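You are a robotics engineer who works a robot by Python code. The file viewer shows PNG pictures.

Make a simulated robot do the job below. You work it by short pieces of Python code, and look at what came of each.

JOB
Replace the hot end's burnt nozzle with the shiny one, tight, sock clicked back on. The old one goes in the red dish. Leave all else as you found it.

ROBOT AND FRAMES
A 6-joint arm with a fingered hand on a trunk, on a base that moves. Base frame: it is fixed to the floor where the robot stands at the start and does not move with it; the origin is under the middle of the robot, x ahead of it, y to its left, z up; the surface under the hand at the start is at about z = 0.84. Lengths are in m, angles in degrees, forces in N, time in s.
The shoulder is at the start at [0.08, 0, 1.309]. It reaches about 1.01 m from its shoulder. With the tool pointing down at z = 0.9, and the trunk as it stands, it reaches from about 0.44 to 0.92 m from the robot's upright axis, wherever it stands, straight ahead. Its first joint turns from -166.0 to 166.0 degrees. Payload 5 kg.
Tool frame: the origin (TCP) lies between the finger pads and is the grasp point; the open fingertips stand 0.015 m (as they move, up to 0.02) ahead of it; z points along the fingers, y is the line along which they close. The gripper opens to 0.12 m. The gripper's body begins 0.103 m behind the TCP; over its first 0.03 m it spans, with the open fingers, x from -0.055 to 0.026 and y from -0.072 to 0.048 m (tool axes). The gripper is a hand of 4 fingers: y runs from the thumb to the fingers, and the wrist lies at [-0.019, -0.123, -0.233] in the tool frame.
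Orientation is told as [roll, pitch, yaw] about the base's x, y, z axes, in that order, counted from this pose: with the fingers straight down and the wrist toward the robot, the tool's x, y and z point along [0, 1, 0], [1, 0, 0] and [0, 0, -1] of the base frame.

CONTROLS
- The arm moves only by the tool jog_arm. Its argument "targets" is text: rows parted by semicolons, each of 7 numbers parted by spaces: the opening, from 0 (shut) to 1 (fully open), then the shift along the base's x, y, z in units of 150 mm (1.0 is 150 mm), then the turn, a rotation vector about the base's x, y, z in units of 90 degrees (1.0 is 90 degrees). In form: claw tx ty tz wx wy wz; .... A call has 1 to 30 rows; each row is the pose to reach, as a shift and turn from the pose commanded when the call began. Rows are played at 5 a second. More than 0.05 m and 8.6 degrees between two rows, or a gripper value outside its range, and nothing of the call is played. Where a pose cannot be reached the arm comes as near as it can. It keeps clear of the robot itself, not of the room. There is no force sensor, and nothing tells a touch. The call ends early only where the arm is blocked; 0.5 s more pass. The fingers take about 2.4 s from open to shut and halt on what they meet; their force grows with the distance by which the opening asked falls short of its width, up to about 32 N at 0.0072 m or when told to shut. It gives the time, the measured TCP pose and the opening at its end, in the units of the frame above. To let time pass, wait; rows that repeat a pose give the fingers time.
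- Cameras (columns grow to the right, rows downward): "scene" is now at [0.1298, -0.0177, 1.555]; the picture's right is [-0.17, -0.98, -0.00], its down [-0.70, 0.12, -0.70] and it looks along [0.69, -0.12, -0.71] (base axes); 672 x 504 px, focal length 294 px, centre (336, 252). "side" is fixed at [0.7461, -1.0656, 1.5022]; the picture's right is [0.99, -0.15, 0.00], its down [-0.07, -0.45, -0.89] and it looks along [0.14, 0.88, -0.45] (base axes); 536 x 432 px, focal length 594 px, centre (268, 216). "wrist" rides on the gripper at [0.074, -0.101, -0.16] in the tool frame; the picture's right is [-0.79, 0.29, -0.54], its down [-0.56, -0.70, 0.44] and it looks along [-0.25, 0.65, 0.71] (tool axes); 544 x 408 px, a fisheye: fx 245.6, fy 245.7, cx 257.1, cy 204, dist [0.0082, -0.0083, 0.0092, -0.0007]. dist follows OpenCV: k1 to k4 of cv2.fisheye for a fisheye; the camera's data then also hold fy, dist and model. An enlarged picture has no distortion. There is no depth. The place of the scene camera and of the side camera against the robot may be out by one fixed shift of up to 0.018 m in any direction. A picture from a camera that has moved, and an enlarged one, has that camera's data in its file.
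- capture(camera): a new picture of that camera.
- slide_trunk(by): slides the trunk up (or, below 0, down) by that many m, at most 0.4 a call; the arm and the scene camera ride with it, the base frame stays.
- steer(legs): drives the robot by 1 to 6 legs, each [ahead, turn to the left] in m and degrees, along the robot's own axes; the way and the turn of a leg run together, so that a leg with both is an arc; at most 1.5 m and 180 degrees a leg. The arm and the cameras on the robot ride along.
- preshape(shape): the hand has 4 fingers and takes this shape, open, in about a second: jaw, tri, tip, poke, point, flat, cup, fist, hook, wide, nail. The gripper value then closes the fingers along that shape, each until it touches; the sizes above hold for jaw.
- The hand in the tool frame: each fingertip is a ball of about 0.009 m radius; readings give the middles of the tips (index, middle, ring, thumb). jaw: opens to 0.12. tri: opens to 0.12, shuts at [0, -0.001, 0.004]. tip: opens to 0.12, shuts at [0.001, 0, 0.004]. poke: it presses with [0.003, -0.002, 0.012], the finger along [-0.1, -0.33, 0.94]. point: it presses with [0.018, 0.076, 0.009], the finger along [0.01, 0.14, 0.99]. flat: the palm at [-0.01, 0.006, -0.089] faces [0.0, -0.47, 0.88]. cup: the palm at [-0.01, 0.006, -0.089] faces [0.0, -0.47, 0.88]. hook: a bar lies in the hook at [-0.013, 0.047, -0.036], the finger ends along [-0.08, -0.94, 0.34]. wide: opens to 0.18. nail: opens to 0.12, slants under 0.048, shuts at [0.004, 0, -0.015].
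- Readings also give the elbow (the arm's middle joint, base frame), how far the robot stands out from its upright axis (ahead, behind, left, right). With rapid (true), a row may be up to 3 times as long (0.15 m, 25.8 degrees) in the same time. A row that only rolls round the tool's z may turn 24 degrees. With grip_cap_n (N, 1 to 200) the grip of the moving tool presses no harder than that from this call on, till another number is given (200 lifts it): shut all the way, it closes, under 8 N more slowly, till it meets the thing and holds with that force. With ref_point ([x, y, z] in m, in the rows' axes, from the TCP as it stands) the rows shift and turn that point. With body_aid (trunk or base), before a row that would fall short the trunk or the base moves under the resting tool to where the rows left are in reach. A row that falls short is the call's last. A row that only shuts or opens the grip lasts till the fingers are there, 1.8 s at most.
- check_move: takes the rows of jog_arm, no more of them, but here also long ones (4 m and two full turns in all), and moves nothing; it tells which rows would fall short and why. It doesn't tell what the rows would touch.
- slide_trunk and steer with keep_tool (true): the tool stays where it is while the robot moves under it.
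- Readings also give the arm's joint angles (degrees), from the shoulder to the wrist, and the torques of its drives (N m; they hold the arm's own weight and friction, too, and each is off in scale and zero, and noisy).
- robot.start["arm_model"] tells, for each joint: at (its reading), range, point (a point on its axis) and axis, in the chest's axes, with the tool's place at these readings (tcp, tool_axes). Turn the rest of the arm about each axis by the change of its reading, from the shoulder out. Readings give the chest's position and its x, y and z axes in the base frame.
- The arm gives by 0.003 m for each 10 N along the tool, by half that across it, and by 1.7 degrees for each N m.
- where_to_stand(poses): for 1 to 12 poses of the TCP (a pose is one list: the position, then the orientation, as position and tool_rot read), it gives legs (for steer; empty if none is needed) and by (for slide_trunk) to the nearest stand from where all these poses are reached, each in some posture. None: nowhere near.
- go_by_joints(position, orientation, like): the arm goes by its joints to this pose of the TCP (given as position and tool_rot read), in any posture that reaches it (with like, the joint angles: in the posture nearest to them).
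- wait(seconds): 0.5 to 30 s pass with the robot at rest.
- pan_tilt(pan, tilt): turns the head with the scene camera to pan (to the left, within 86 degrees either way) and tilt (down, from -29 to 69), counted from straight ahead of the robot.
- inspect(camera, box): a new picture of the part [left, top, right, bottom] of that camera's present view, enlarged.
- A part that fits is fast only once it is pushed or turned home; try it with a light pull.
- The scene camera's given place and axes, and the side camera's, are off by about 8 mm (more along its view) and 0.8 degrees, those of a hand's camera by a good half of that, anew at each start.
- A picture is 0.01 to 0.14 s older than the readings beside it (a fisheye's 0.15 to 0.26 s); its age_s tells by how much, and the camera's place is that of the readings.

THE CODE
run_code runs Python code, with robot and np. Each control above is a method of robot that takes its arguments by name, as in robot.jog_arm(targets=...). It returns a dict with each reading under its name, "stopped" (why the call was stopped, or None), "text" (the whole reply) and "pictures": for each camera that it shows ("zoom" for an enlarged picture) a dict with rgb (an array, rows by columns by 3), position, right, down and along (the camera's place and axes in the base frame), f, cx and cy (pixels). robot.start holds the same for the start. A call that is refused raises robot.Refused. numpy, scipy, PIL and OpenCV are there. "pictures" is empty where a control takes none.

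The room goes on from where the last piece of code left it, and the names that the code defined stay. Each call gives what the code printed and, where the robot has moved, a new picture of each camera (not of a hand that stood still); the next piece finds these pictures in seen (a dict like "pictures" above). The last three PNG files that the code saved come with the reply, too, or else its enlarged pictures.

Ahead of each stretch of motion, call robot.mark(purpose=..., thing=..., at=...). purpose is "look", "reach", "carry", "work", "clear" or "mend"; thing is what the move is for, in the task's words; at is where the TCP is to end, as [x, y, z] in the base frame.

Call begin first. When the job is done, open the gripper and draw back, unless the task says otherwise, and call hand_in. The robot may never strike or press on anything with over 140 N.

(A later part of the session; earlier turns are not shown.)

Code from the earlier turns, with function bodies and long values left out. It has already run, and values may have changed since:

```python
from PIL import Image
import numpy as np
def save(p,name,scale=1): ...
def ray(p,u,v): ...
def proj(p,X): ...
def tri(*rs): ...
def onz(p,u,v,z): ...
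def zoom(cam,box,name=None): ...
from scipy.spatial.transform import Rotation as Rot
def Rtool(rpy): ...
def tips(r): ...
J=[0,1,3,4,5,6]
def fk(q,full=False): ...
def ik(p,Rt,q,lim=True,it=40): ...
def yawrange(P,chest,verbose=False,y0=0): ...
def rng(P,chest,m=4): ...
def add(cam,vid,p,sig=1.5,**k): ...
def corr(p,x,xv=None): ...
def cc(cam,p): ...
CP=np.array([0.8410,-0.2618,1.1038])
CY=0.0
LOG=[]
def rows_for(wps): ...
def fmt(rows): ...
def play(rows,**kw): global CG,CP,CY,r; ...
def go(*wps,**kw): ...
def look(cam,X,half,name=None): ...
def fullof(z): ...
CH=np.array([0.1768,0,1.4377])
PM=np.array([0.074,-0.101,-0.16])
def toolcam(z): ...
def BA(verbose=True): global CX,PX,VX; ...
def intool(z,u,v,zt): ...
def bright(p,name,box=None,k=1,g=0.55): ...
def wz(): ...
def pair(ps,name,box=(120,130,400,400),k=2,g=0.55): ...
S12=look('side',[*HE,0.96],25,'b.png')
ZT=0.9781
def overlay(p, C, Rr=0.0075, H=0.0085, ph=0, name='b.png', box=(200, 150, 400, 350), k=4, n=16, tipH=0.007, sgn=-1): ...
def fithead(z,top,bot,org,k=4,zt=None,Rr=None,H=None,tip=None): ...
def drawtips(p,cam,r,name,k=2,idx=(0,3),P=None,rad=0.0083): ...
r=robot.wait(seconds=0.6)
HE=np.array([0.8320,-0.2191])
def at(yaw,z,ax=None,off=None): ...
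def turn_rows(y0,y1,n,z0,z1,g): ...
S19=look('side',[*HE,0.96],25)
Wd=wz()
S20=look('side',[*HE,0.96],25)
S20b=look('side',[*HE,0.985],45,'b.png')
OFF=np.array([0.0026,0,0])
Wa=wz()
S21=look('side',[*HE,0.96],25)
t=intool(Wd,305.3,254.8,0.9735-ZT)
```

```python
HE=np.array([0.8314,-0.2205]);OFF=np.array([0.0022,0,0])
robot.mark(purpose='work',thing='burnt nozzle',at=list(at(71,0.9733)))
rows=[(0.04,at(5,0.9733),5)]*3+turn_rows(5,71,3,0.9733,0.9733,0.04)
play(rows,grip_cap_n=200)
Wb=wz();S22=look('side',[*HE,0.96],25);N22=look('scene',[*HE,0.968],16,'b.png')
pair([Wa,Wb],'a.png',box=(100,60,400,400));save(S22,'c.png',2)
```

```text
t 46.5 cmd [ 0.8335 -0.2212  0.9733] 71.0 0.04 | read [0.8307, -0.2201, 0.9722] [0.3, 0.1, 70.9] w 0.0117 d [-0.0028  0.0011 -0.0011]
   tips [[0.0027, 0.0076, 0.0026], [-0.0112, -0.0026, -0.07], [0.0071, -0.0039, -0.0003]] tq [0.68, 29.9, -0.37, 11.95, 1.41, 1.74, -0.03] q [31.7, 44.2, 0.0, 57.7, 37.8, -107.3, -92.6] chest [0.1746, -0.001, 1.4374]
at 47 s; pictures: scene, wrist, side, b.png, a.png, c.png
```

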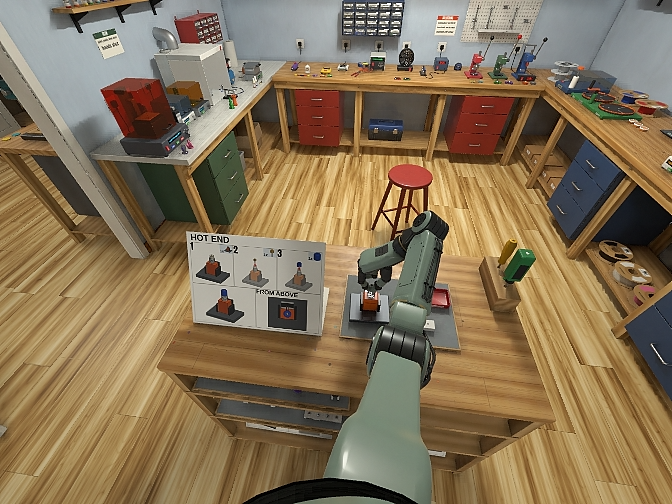

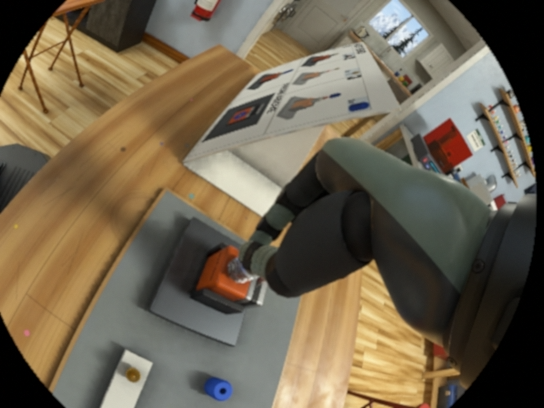

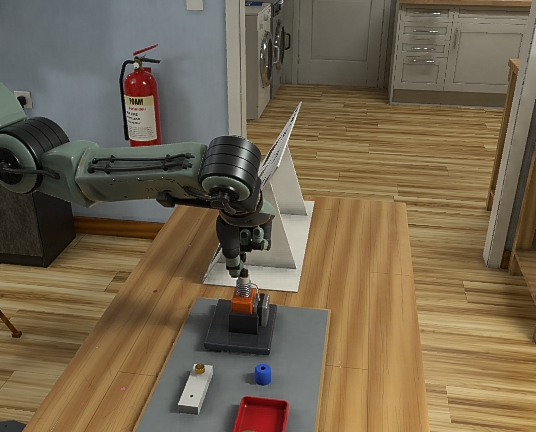

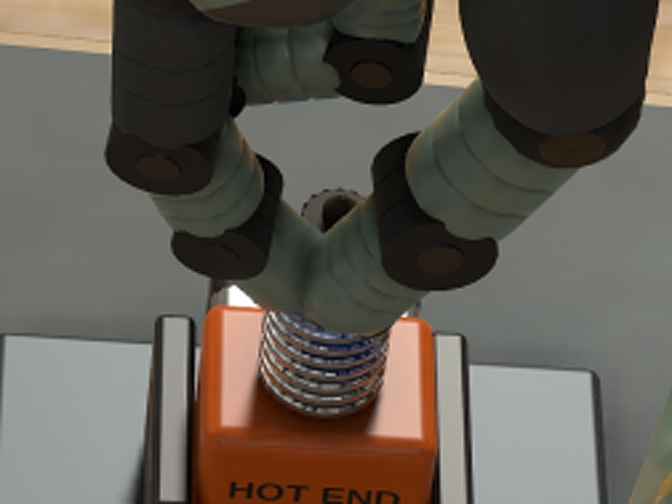

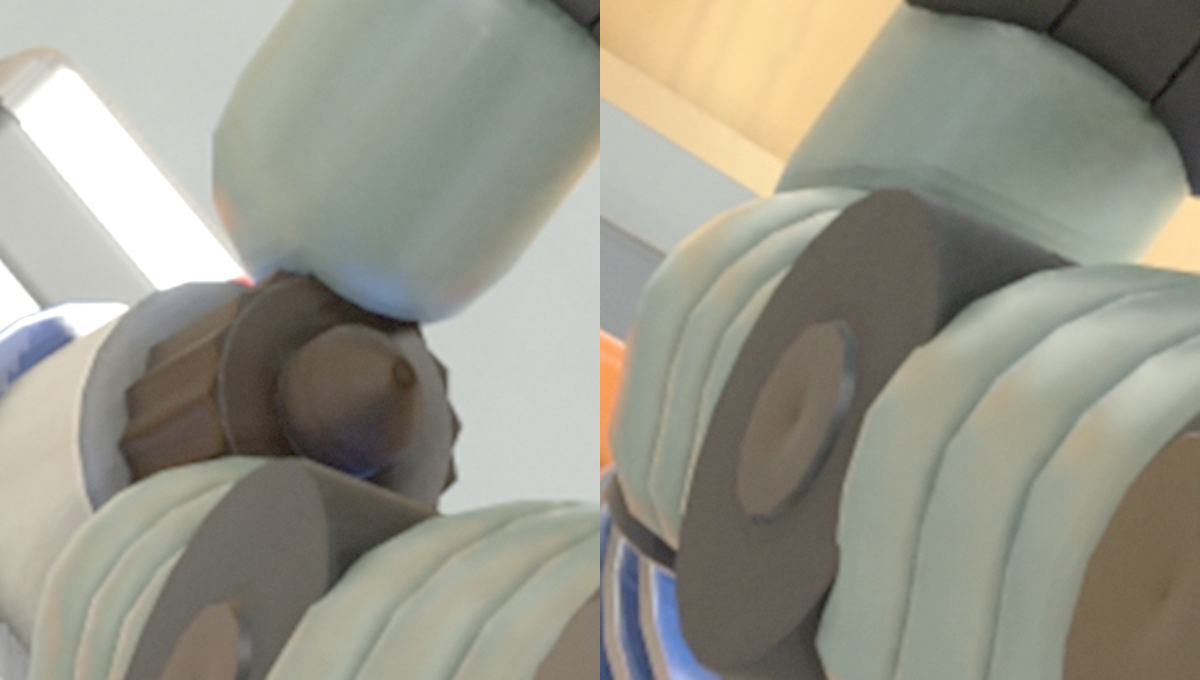

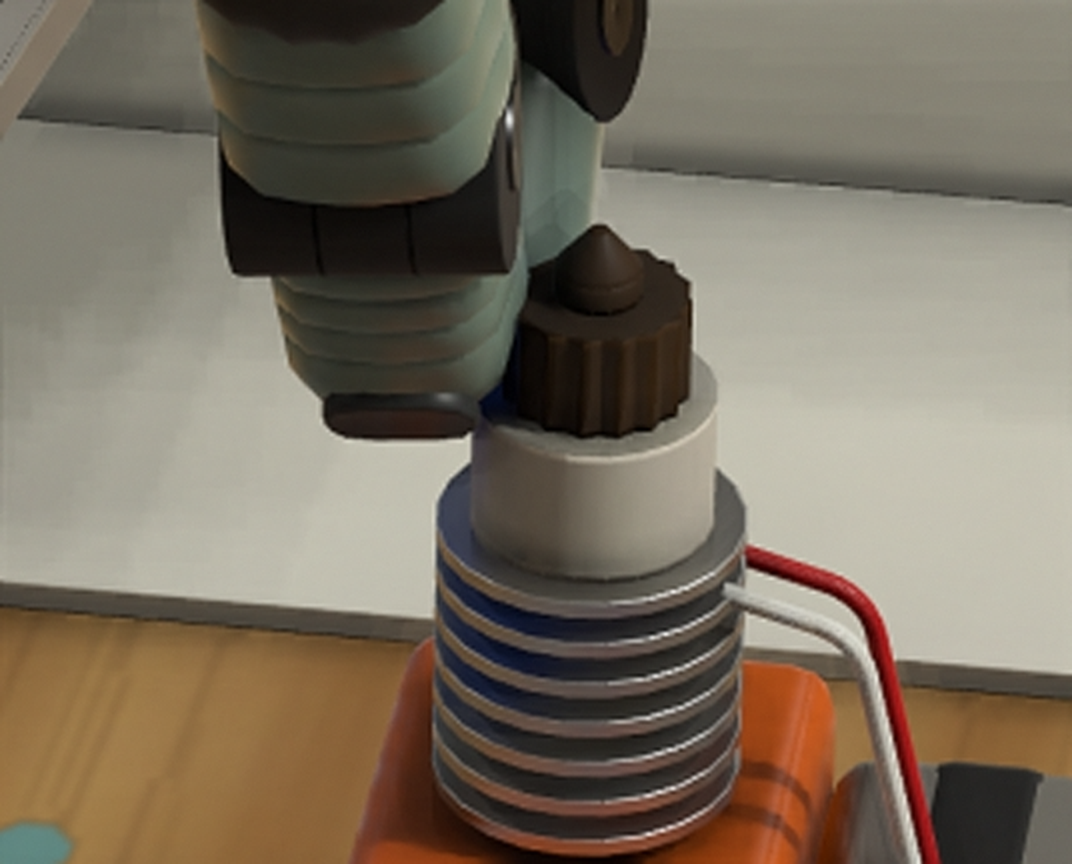

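```python
robot.mark(purpose='mend',thing='burnt nozzle',at=list(CP))
go((CP+Rtool([0,0,71])@np.array([0.003,0,0]),None,0.30,6),(None,None,0.30,2))
Wb=wz();S23=look('side',[*HE,0.96],25);N23=look('scene',[*HE,0.968],16,'b.png')
bright(Wb,'a.png',None,2)
Image.fromarray(np.hstack([bright(s,None,(180,100,370,270),4) for s in (S21,S23)])).save('c.png')
```

```text
t 50.1 cmd [ 0.8306 -0.2202  0.9733] 71.0 0.3 | read [0.8326, -0.2201, 0.9734] [0.1, 0.0, 70.8] w 0.0322 d [0.002  0.0001 0.0001]
   tips [[-0.0006, 0.0274, 0.0053], [-0.011, -0.0042, -0.0566], [-0.0006, -0.0279, 0.003]] tq [-0.04, 26.37, -0.19, 9.63, 1.43, -0.19, 0.21] q [31.7, 44.0, 0.0, 58.2, 37.8, -107.3, -92.5] chest [0.1765, -0.0004, 1.438]
at 50 s; pictures: scene, wrist, side, b.png, a.png, c.png
```

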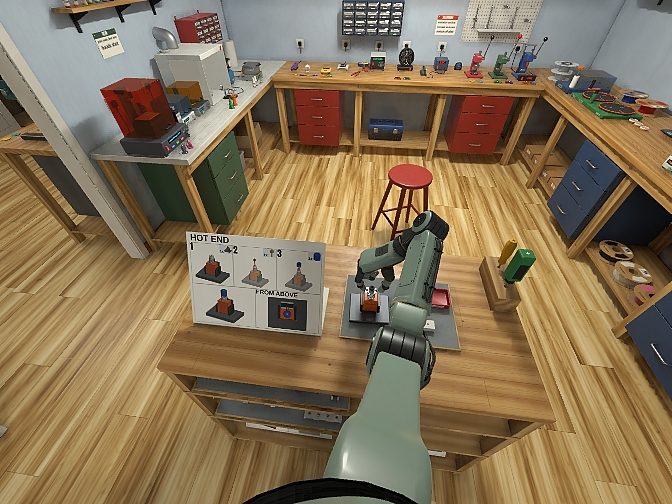

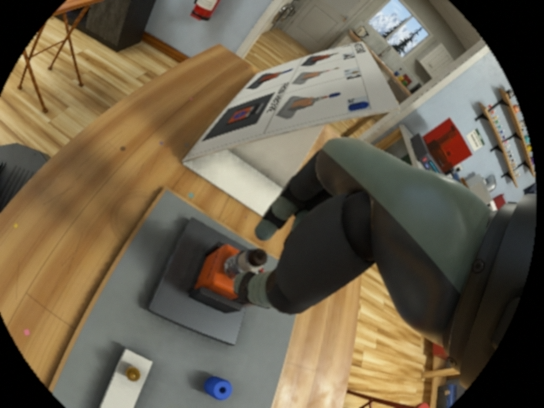

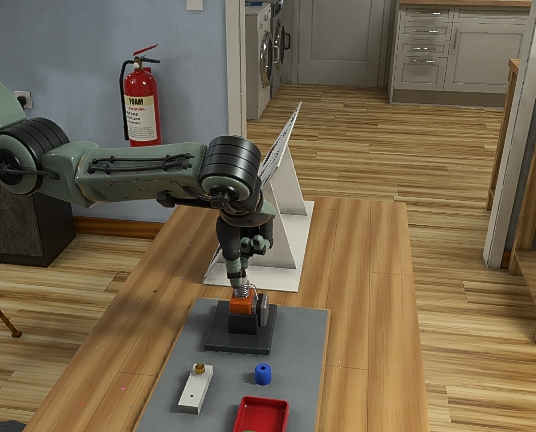

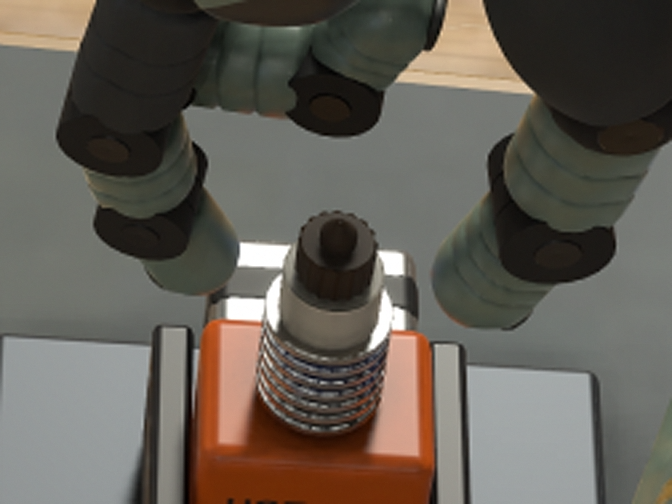

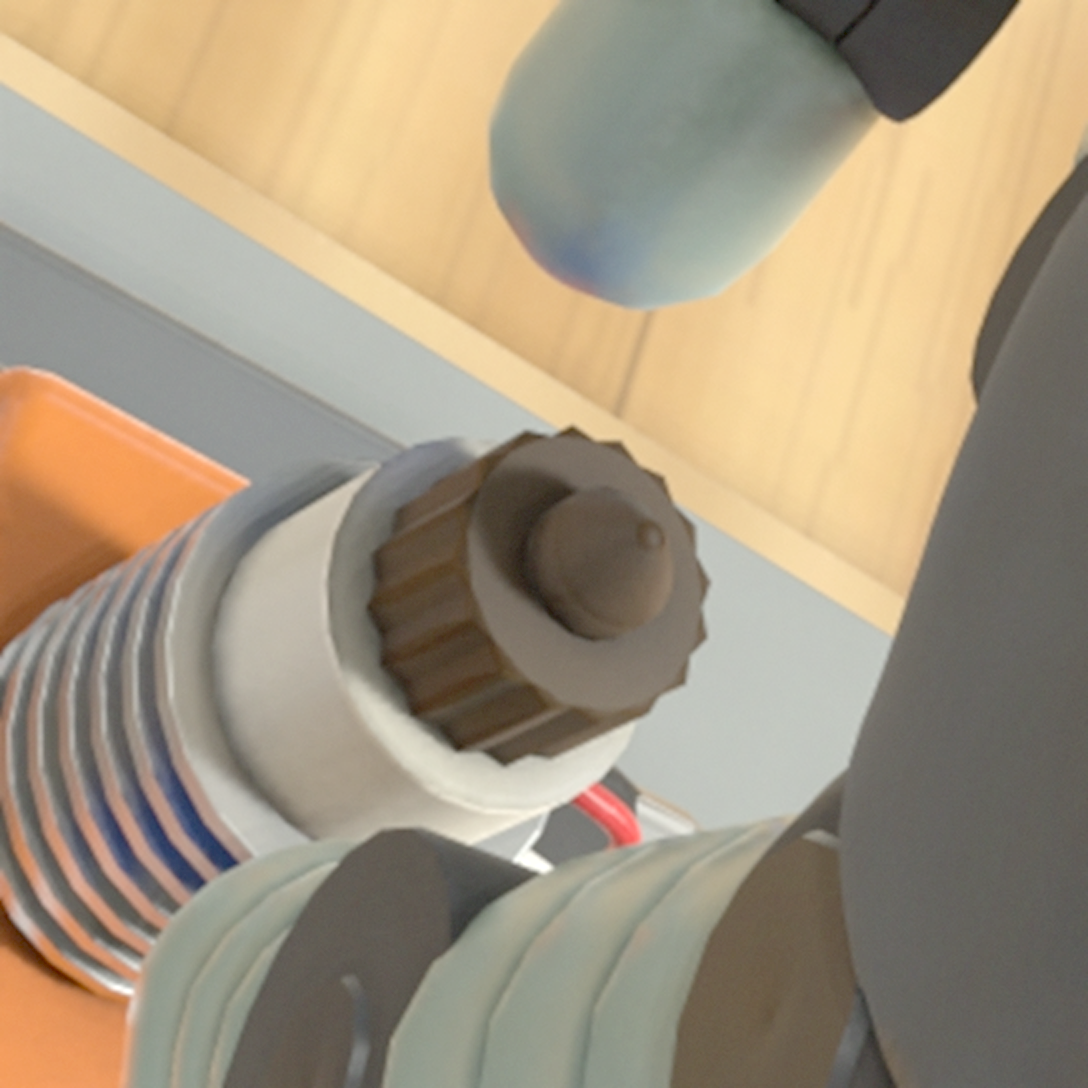

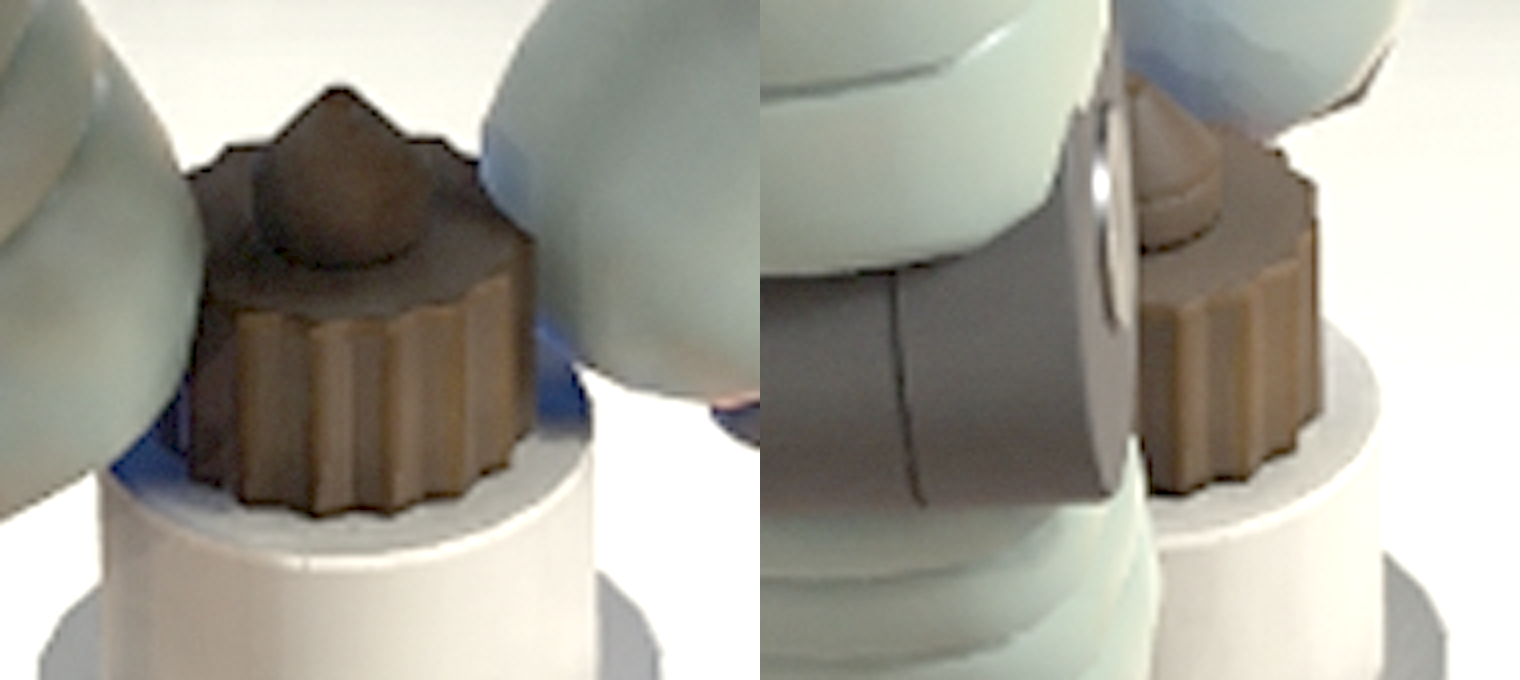

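```python
print(r['text'])
N24=zoom('scene',[342,255,406,303],'a.png');bright(N24,'a.png',None,2,0.6)
S24=zoom('side',[205,215,285,280]);bright(S24,'b.png',None,2,0.6)
bright(S20b,'c.png',None,2,0.6)
```

```text
time_s: 50.1
position: [0.8326, -0.2201, 0.9734]
tool_rot: [0.1, 0.0, 70.8]
width: 0.0322
shape: tip
fingertips: [[-0.0006, 0.0274, 0.0053], [-0.011, -0.0042, -0.0566], [-0.0338, -0.0094, -0.0642], [-0.0006, -0.0279, 0.003]]
joint angles: [31.7, 44.0, 0.0, 58.2, 37.8, -107.3, -92.5]
joint torques: [-0.04, 26.37, -0.19, 9.63, 1.43, -0.19, 0.21]
elbow: [0.5209, -0.1648, 1.1724]
joints allow a turn about the tool's z of: [190.0, -30.0]
trunk travel left (down, up): [-0.718, 0.122]
robot x, y, heading: [0.174, 0.0013, -0.0]
stands out: [0.722, 0.296, 0.338, 0.407]
chest position: [0.1765, -0.0004, 1.438]
chest axes: [[1.0, 0.0, -0.0001], [0.0, 1.0, 0.0001], [0.0001, -0.0001, 1.0]]
head pan, tilt: [-10.0, 45.2]
at 50 s; pictures: a.png, b.png, c.png
```

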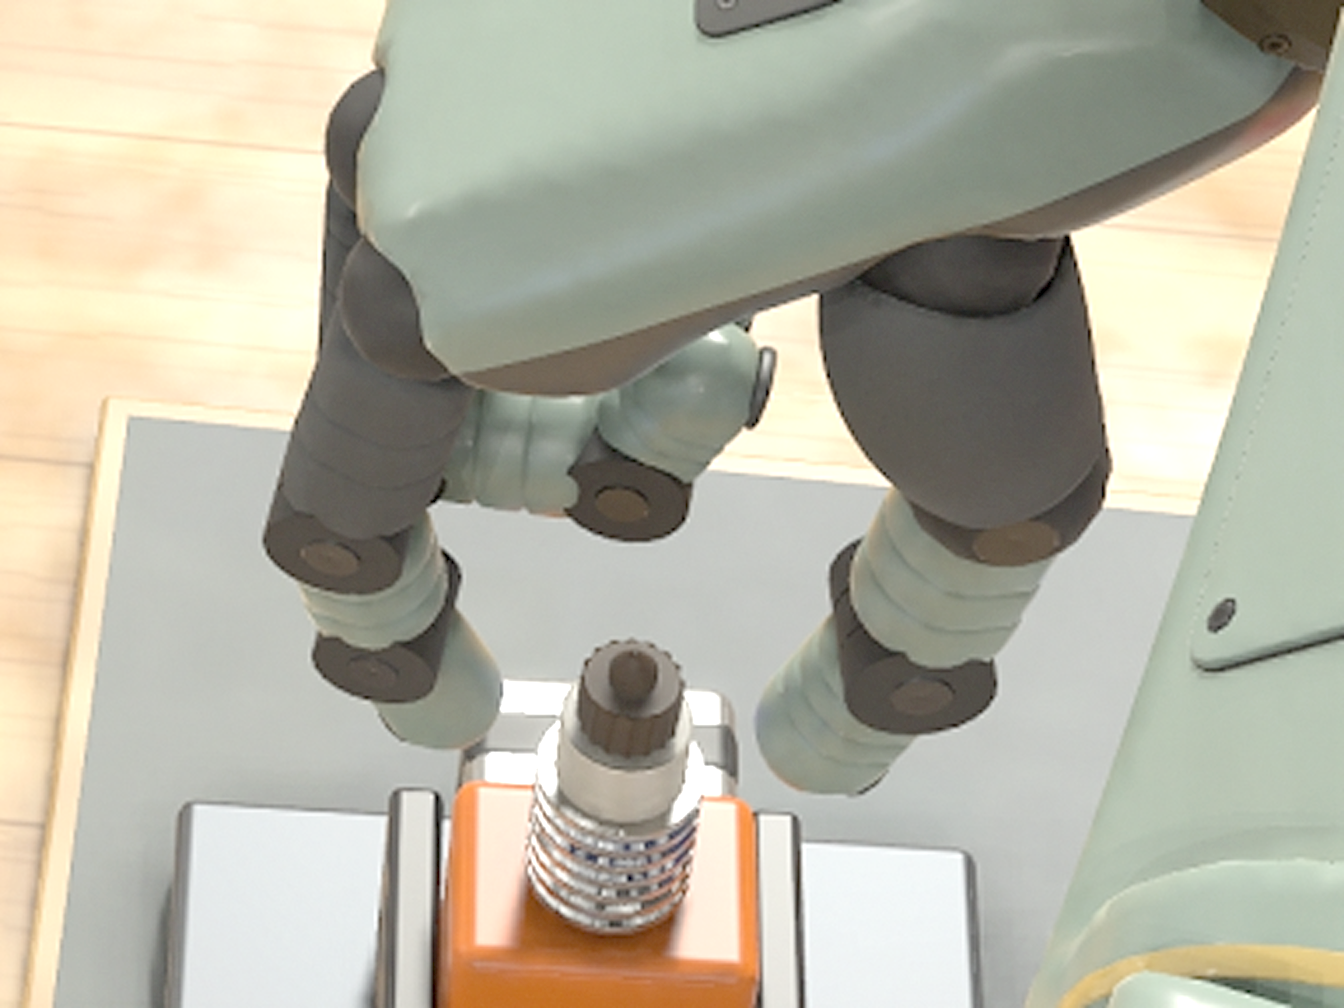

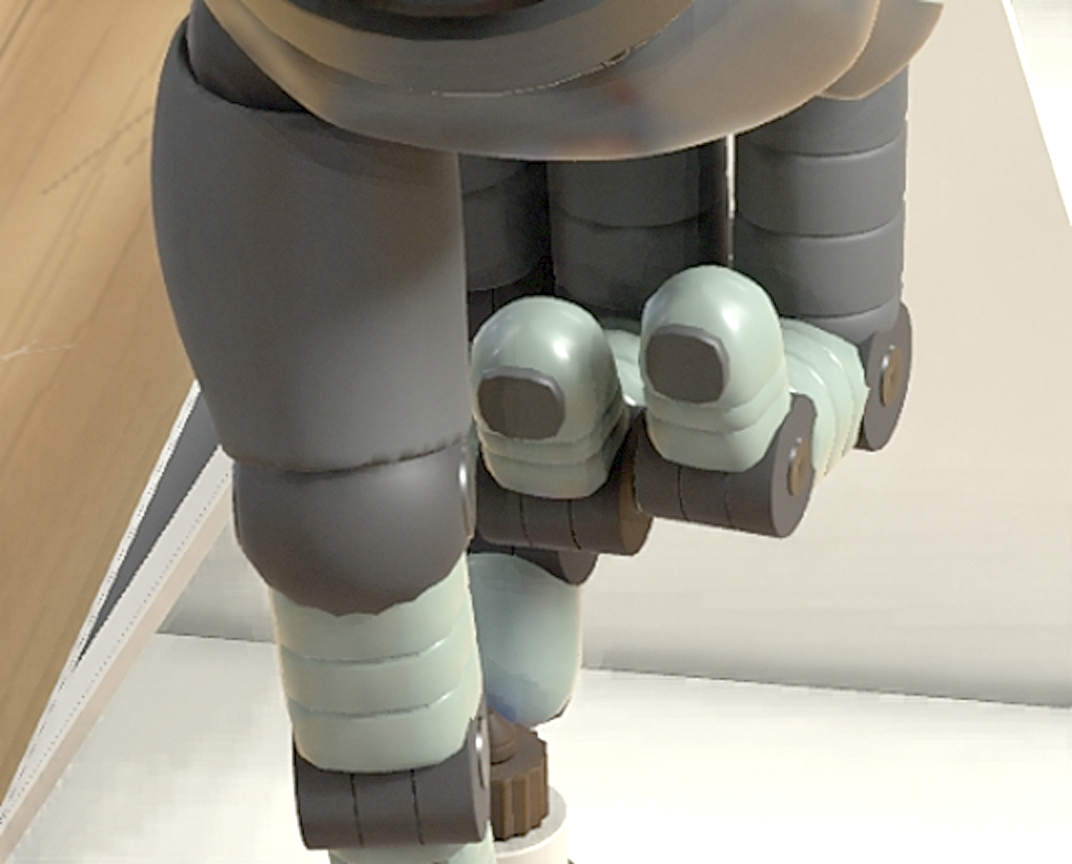

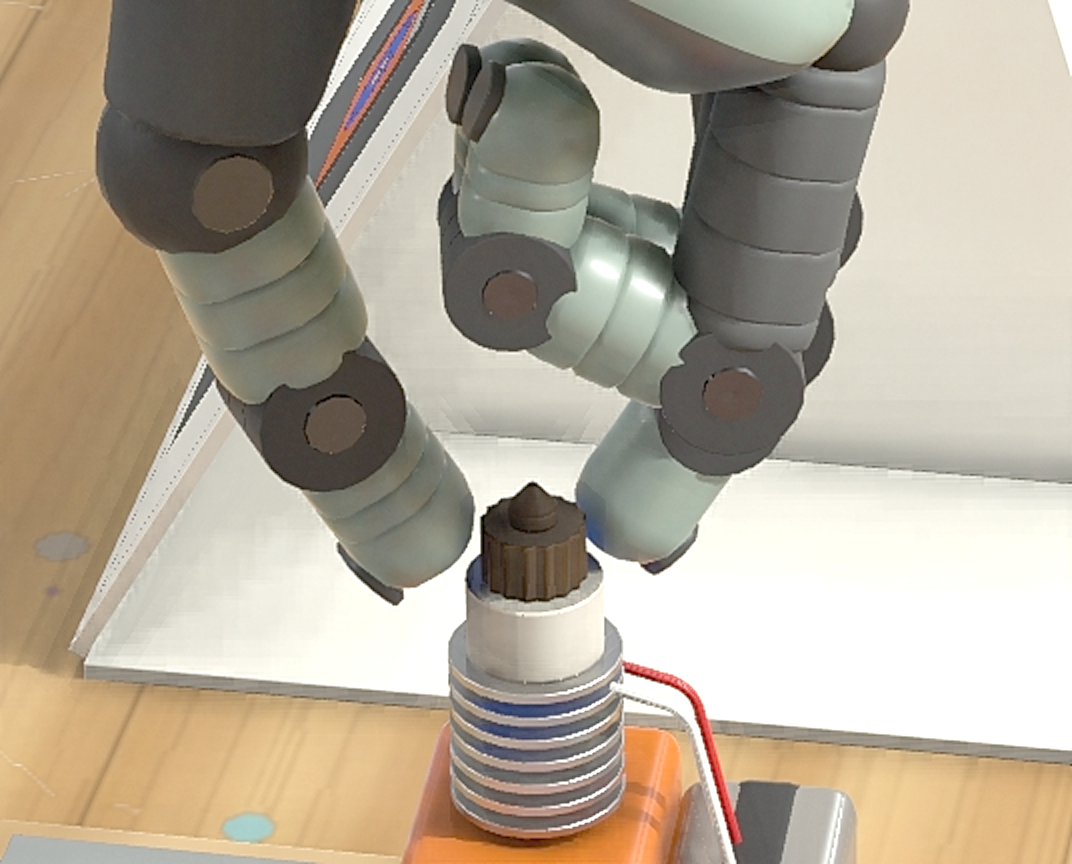

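```python
robot.mark(purpose='mend',thing='burnt nozzle',at=[0.831,-0.220,1.012])
go(([0.831,-0.220,0.995],68,0.3,1),([0.831,-0.220,1.012],60,0.3,1))
r=robot.preshape(shape='fist');print(r['text']);CG=1.0
N25=zoom('scene',[338,245,410,299]);bright(N25,'a.png',None,2,0.6)
S25=zoom('side',[195,195,285,270]);bright(S25,'b.png',None,2,0.6)
W25=zoom('wrist',[215,150,365,300]);bright(W25,'c.png',None,2,0.6)
```

```text
t 51.0 cmd [ 0.831 -0.22   1.012] 60.0 0.3 | read [0.8308, -0.2189, 1.0119] [0.0, 0.1, 59.9] w 0.0322 d [-0.0002  0.0011 -0.0001]
   tips [[-0.0006, 0.0274, 0.0053], [-0.011, -0.0042, -0.0566], [-0.0006, -0.0279, 0.003]] tq [1.16, 25.05, -0.54, 9.94, 1.42, 0.0, 0.21] q [32.3, 41.1, 0.0, 70.3, 39.1, -108.3, -78.4] chest [0.1763, -0.0001, 1.438]
time_s: 52.6
position: [0.8309, -0.2192, 1.0117]
tool_rot: [0.0, 0.2, 60.1]
width: 0.0
shape: fist
fingertips: [[0.0079, -0.007, -0.0622], [-0.0117, -0.0099, -0.0628], [-0.0331, -0.0125, -0.071], [0.0268, 0.0256, -0.0232]]
joint angles: [32.3, 41.2, 0.0, 70.2, 39.1, -108.3, -78.5]
joint torques: [0.91, 25.13, -0.17, 9.57, 1.25, 0.19, 0.18]
elbow: [0.5093, -0.1597, 1.1588]
trunk travel left (down, up): [-0.718, 0.122]
robot x, y, heading: [0.174, 0.0013, -0.0]
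stands out: [0.724, 0.296, 0.338, 0.4]
chest position: [0.1764, -0.0005, 1.438]
chest axes: [[1.0, 0.0, 0.0], [0.0, 1.0, 0.0002], [0.0, -0.0002, 1.0]]
head pan, tilt: [-10.0, 45.2]
at 53 s; pictures: scene, wrist, side, a.png, b.png, c.png
```

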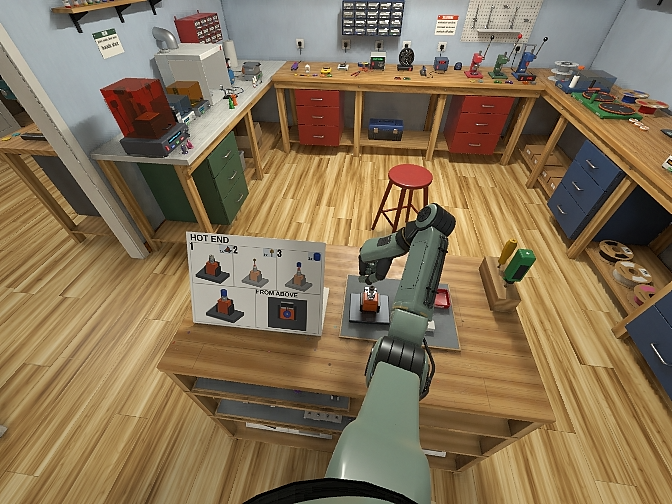

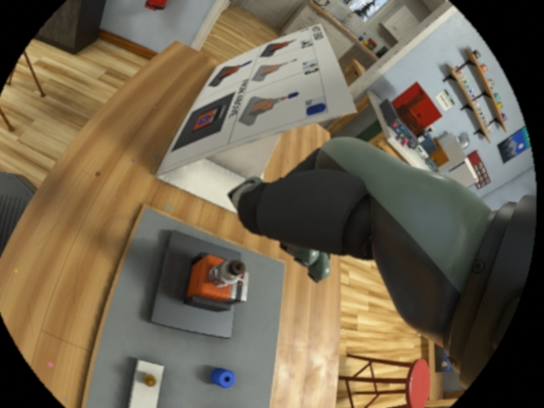

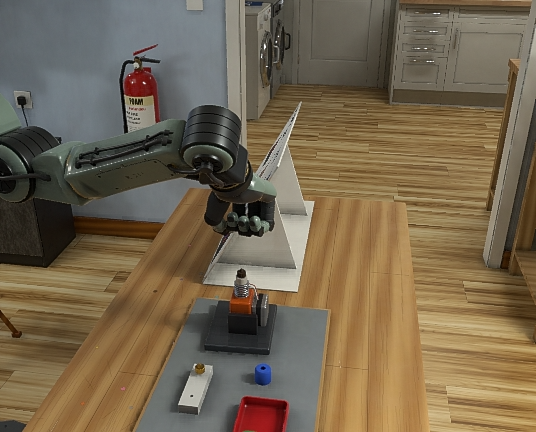

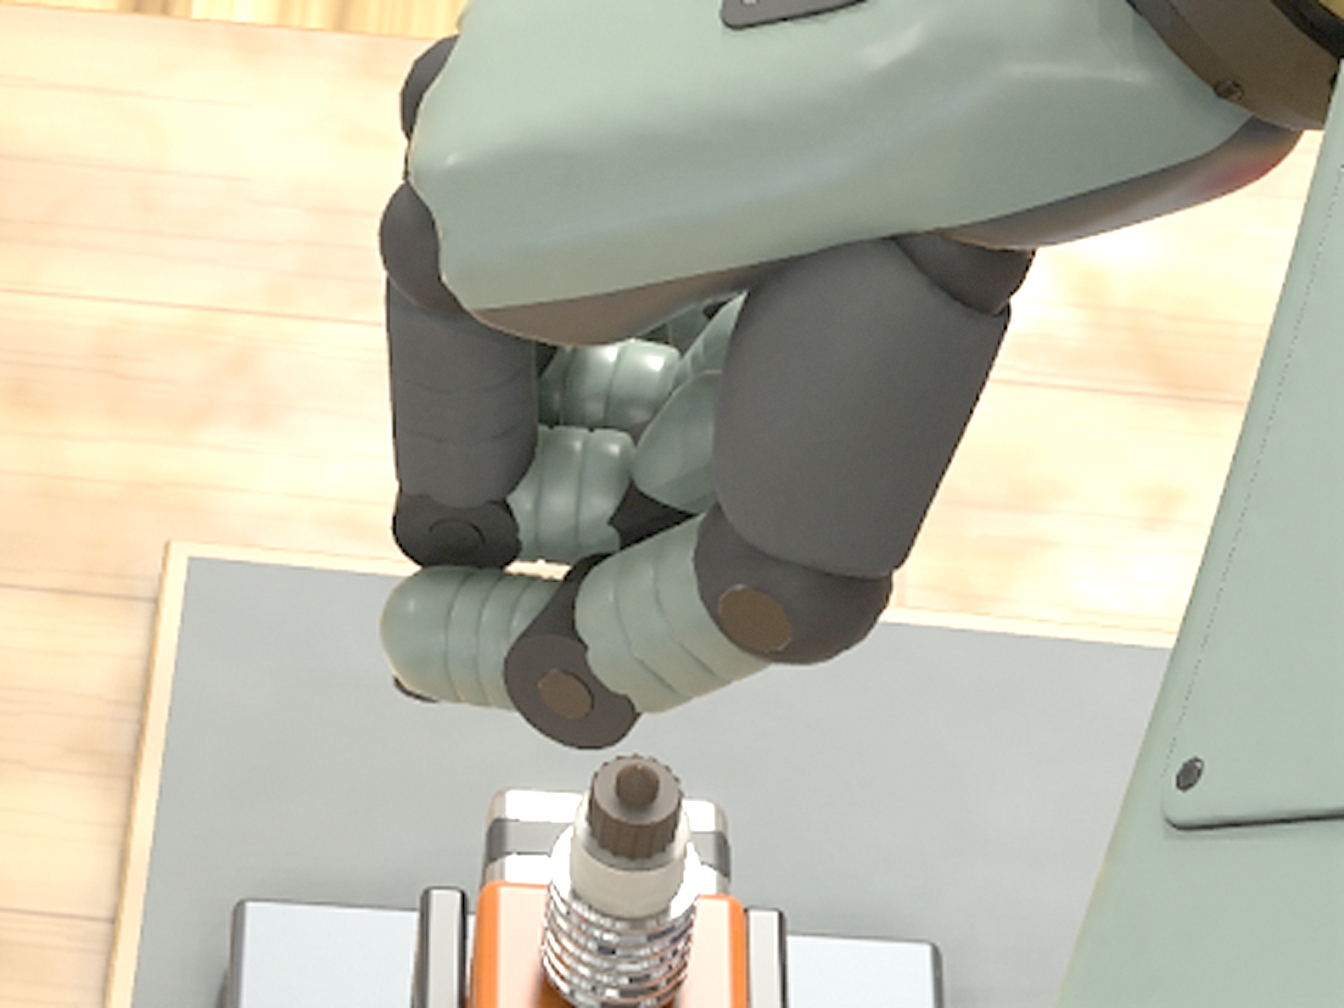

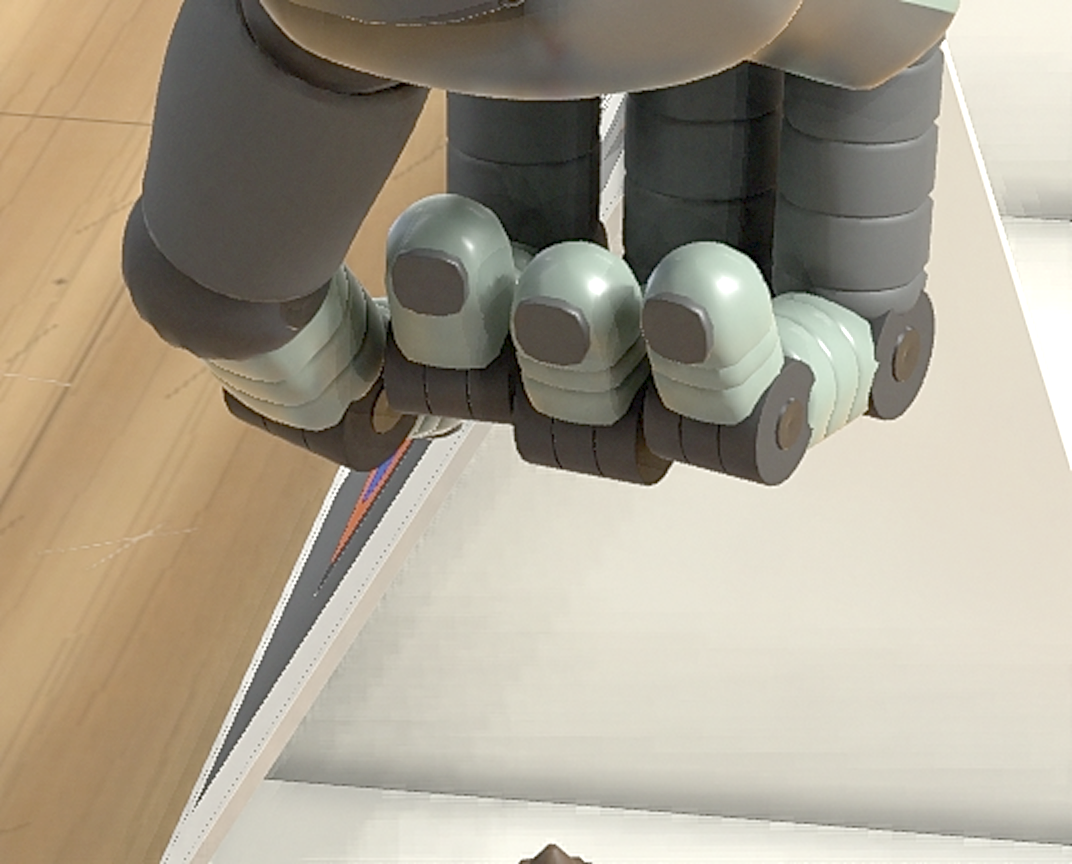

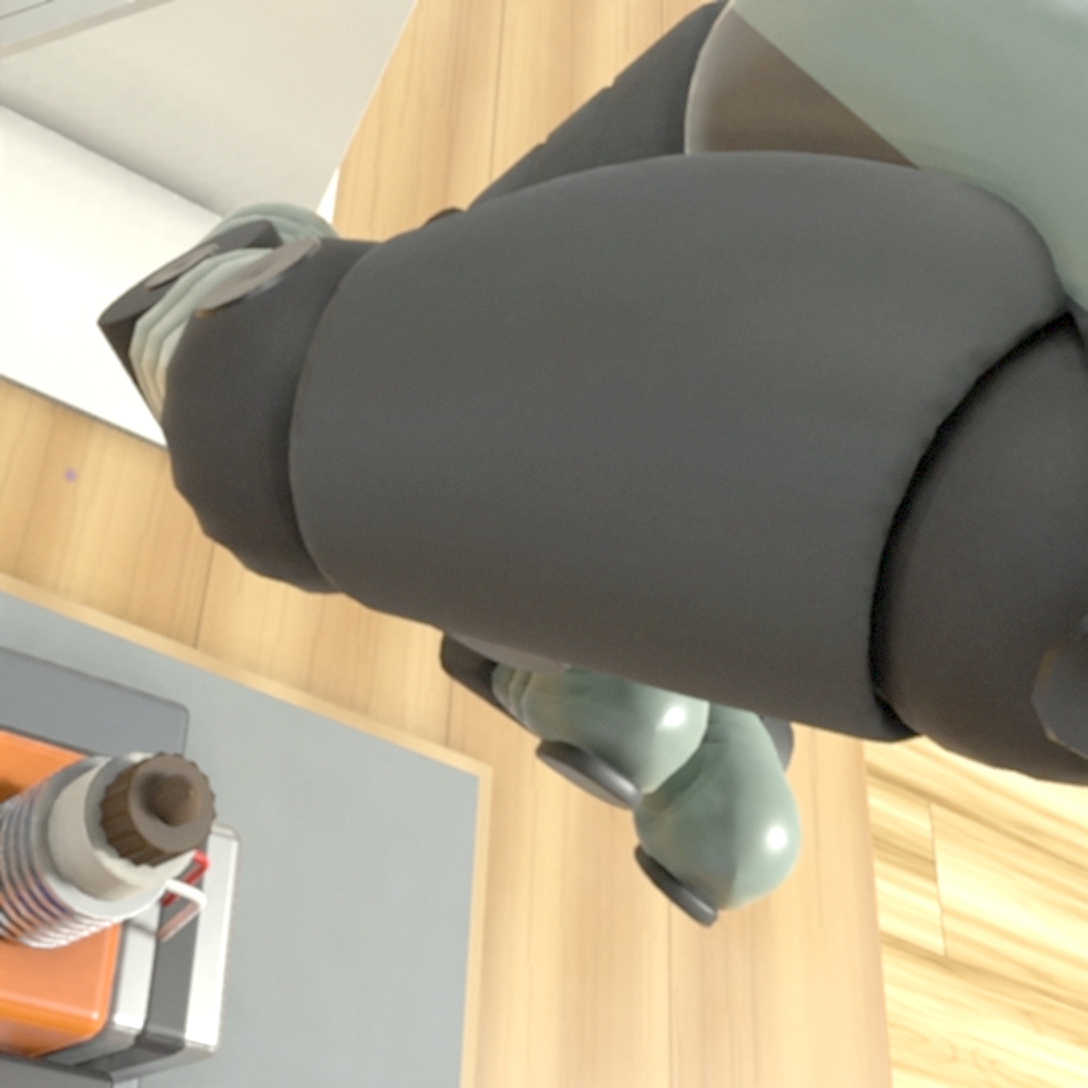

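```python
def ontoolx(p,cam,u,v,x,P=None,Rt=None):
    P=CP if P is None else P; Rt=Rtool([0,0,CY]) if Rt is None else Rt
    o,d=ray(cc(cam,p),u,v);o=Rt.T@(o-P);d=Rt.T@d; return o+d*(x-o[0])/d[0]
def ontooly(p,cam,u,v,y):
    Rt=Rtool([0,0,CY]);o,d=ray(cc(cam,p),u,v);o=Rt.T@(o-CP);d=Rt.T@d; return o+d*(y-o[1])/d[1]
def pt(p,cam,X): return proj(cc(cam,p),CP+Rtool([0,0,CY])@np.array(X))*2
for t in r['fingertips']: print(pt(S25,'side',t),pt(N25,'scene',t),proj(cc('wrist',toolcam(W25)),t)*2)
for x in (-0.043,-0.044,-0.045): print('ring DIP',ontoolx(S25,'side',395,212.5,x),'PIP',ontoolx(S25,'side',452,177.5,x))
for x in (0.020,0.022): print('index PIP',ontoolx(N25,'scene',227.5,270,x))
P20=np.array([0.8321,-0.2205,0.9735]);R20=Rtool([0,0,5])
for n,(u,v) in dict(ringDIP=(255,147),ringPIP=(366.5,196)).items(): print(n,ontoolx(S20b,'side',u,v,-0.044,P20,R20))
P23=np.array([0.8306,-0.2202,0.9733]);R23=Rtool([0,0,71])
print('mid DIP (tip shape)',ontoolx(N24,'scene',311,251,-0.001,P23,R23),'index PIP/DIP',ontoolx(N24,'scene',165,277,0.015,P23,R23),ontoolx(N24,'scene',186,333,0.011,P23,R23))
Sz=zoom('side',[222,208,278,244]);bright(Sz,'a.png',None,2,0.45)
```

```text
[454.71   260.0678] [723.4984 421.7498] [579.1082 532.669 ]
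[576.812  289.1244] [774.1758 332.0922] [730.8576 663.2663]
[714.2165 269.9569] [829.5387 201.7928] [955.7211 775.6989]
[434.0465 383.9698] [460.6614 627.634 ] [300.4941 366.6876]
ring DIP [-0.043  -0.0097 -0.0479] PIP [-0.043   0.034  -0.0375]
ring DIP [-0.044  -0.0122 -0.0493] PIP [-0.044   0.0314 -0.0389]
ring DIP [-0.045  -0.0147 -0.0508] PIP [-0.045   0.0287 -0.0404]
index PIP [ 0.02    0.0291 -0.0348]
index PIP [ 0.022   0.0287 -0.0372]
ringDIP [-0.044  -0.0113 -0.0613]
ringPIP [-0.044   0.0185 -0.0423]
mid DIP (tip shape) [-0.001   0.0048 -0.0389] index PIP/DIP [ 0.015   0.0444 -0.0398] [ 0.011   0.0374 -0.0111]
at 53 s; pictures: a.png
```

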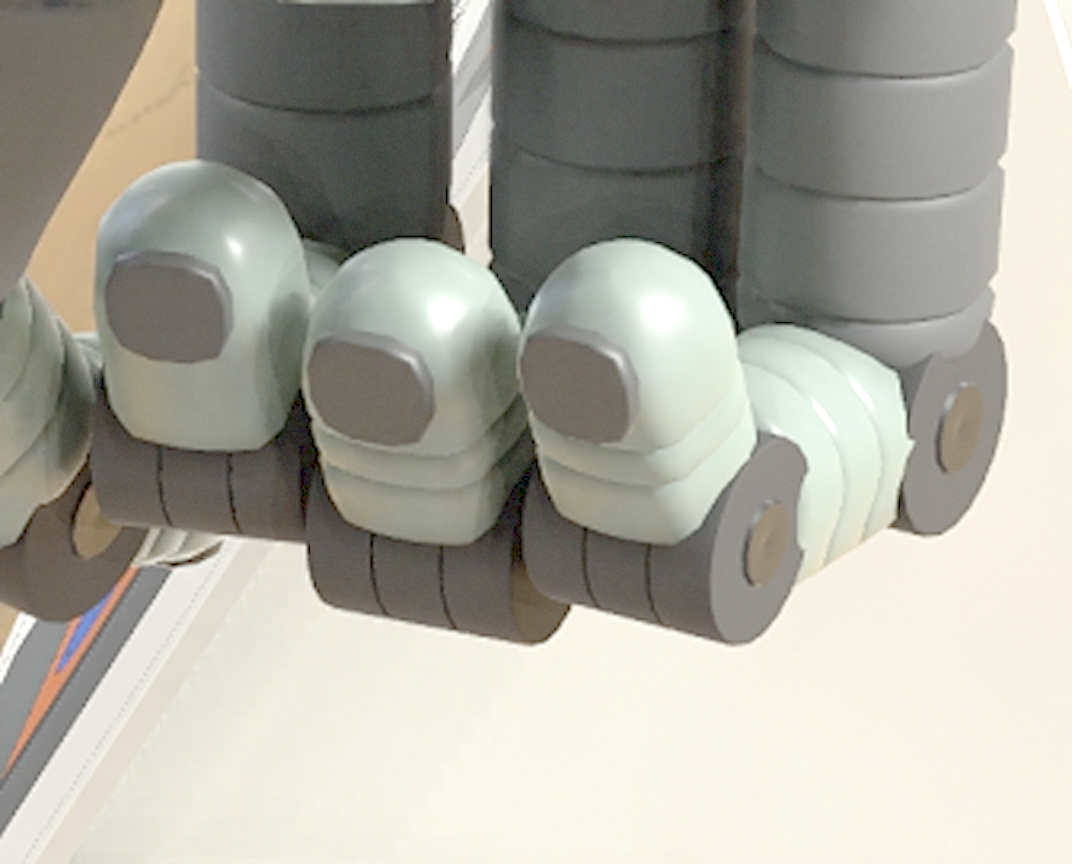

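```python
t=intool(Wb,324.8,269.3,0.9733-ZT);print('tool',t,P23+R23@t)
print('side',onz(cc('side',S25),276,422,ZT),'scene',onz(cc('scene',N23),338,221,ZT))
S26=look('side',[*HE,0.96],25);save(S26,'c.png')
CR=Rtool([0,0,CY])
def fmtR(rows): return '; '.join('%.4f %.5f %.5f %.5f %.5f %.5f %.5f'%(g,*((p-CP)/0.15),*(Rot.from_matrix(R@CR.T).as_rotvec(degrees=True)/90)) for g,p,R in rows)
def playR(rows,**kw):
    global CP,CR,CG,r
    r=robot.jog_arm(targets=fmtR(rows),**kw)
    if r['stopped']: print('STOPPED',r['stopped'],r['text'])
    CG,CP,CR=rows[-1][0],rows[-1][1].copy(),rows[-1][2].copy()
    print('t',r['time_s'],'cmd',CP,'| read',r['position'],r['tool_rot'],'d',np.array(r['position'])-CP,'drot',Rot.from_matrix(Rtool(r['tool_rot'])@CR.T).as_rotvec(degrees=True))
    print('   tips',r['fingertips'],'tq',r['joint torques'],'q',r['joint angles'],'chest',r['chest position'])
    return r
def interpR(P,R,n,g=None,P0=None,Ra=None):
    P0=CP if P0 is None else P0;Ra=CR if Ra is None else Ra;g=CG if g is None else g
    w=Rot.from_matrix(R@Ra.T).as_rotvec()
    return [(g,P0+(P-P0)*i/n,Rot.from_rotvec(w*i/n).as_matrix()@Ra) for i in range(1,n+1)]
def vpose(yaw,z,n,c,ax=None):
    ax=HE if ax is None else ax
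    n=np.array(n)/np.linalg.norm(n); a=np.cross(n,[0,0,1.]); s=np.linalg.norm(a)
    R=Rtool([0,0,yaw])@Rot.from_rotvec(a/s*np.arcsin(s)).as_matrix()
    return np.array([ax[0],ax[1],z])-R@np.array(c),R
nV=np.cross([-0.0215,0,-0.0045],[0,-0.034,-0.006]);nV/=np.linalg.norm(nV)
cV=np.array([-0.0222,0.012,-0.0405])
print(nV)
for y in (-30,-15,0,15,30,45):
    P,R=vpose(y,0.98,nV,cV);q,e=ik(P-CH,R,r['joint angles']);print(y,P,np.round(q[J]),round(e,4),R@nV, 'cam',P+R@PM)
```

```text
tool [-0.002  -0.0015 -0.0048] [ 0.832  -0.2223  0.9781]
side [ 0.8329 -0.2209  0.9781] scene [ 0.8326 -0.2203  0.9781]
[-0.2019 -0.1702  0.9645]
-30 [ 0.8419 -0.1918  0.9434] [ 22.  11. 102.   3. -65.  12.] 0.0 [-0.  0. -1.] cam [ 0.7519 -0.0914  1.0954]
-15 [ 0.8341 -0.19    0.9434] [ 27.  13. 100.  19. -68.  -8.] 0.0 [-0.  0. -1.] cam [ 0.7212 -0.1164  1.0954]
0 [ 0.8261 -0.1904  0.9434] [ 32.  16.  95.  32. -75. -26.] 0.0 [ 0. -0. -1.] cam [ 0.698  -0.1484  1.0954]
15 [ 0.8185 -0.1928  0.9434] [ 35.  21.  88.  41. -83. -41.] 0.0 [ 0.  0. -1.] cam [ 0.6839 -0.1854  1.0954]
30 [ 0.8117 -0.1971  0.9434] [ 37.  27.  78.  47. -92. -55.] 0.0 [-0. -0. -1.] cam [ 0.6799 -0.2248  1.0954]
45 [ 0.8063 -0.203   0.9434] [ 37.  34.  66.  49. -99. -69.] 0.0 [ 0. -0. -1.] cam [ 0.6862 -0.2638  1.0954]
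at 53 s; pictures: c.png
```

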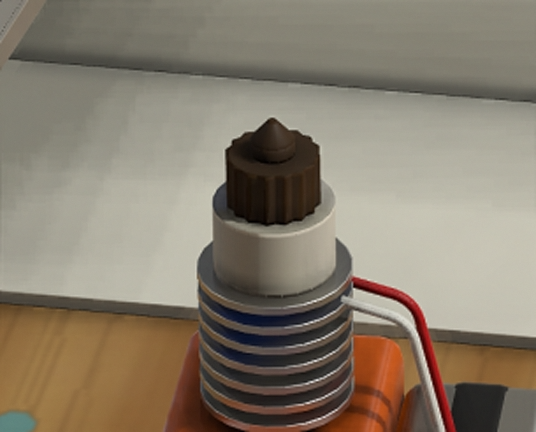

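```python
HE=np.array([0.8327,-0.2207])
P,R=vpose(-12,1.0,nV,cV)
robot.mark(purpose='reach',thing='burnt nozzle',at=list(P))
playR(interpR(P,R,10))
S27=look('side',[*HE,1.0],35);bright(S27,'a.png',None,2,0.55)
N27=look('scene',[*HE,1.0],30);bright(N27,'b.png',None,1,0.6)
W27=zoom('wrist',[225,190,345,310]);bright(W27,'c.png',None,2,0.6)
for t in r['fingertips']+[cV]: print(proj(cc('side',S27),CP+CR@np.array(t))*2)
```

```text
t 55.1 cmd [ 0.8338 -0.1901  0.9634] | read [0.834, -0.1899, 0.9632] [11.7, -10.1, -13.2] d [ 0.0002  0.0002 -0.0002] drot [-0.1846 -0.2652 -0.204 ]
   tips [[0.0079, -0.0057, -0.0679], [-0.0117, -0.0073, -0.0686], [-0.0326, -0.0119, -0.0745], [0.0249, 0.0199, -0.0226]] tq [0.31, 17.39, -1.17, 10.12, 0.94, 1.46, 0.27] q [28.2, 14.2, 0.0, 100.9, 21.4, -71.5, -10.7] chest [0.1763, 0.0001, 1.438]
[347.5099  75.6687]
[314.7991 189.908 ]
[241.0773 282.2704]
[668.9526 258.5796]
[536.9548 430.0208]
at 55 s; pictures: scene, wrist, side, a.png, b.png, c.png
```

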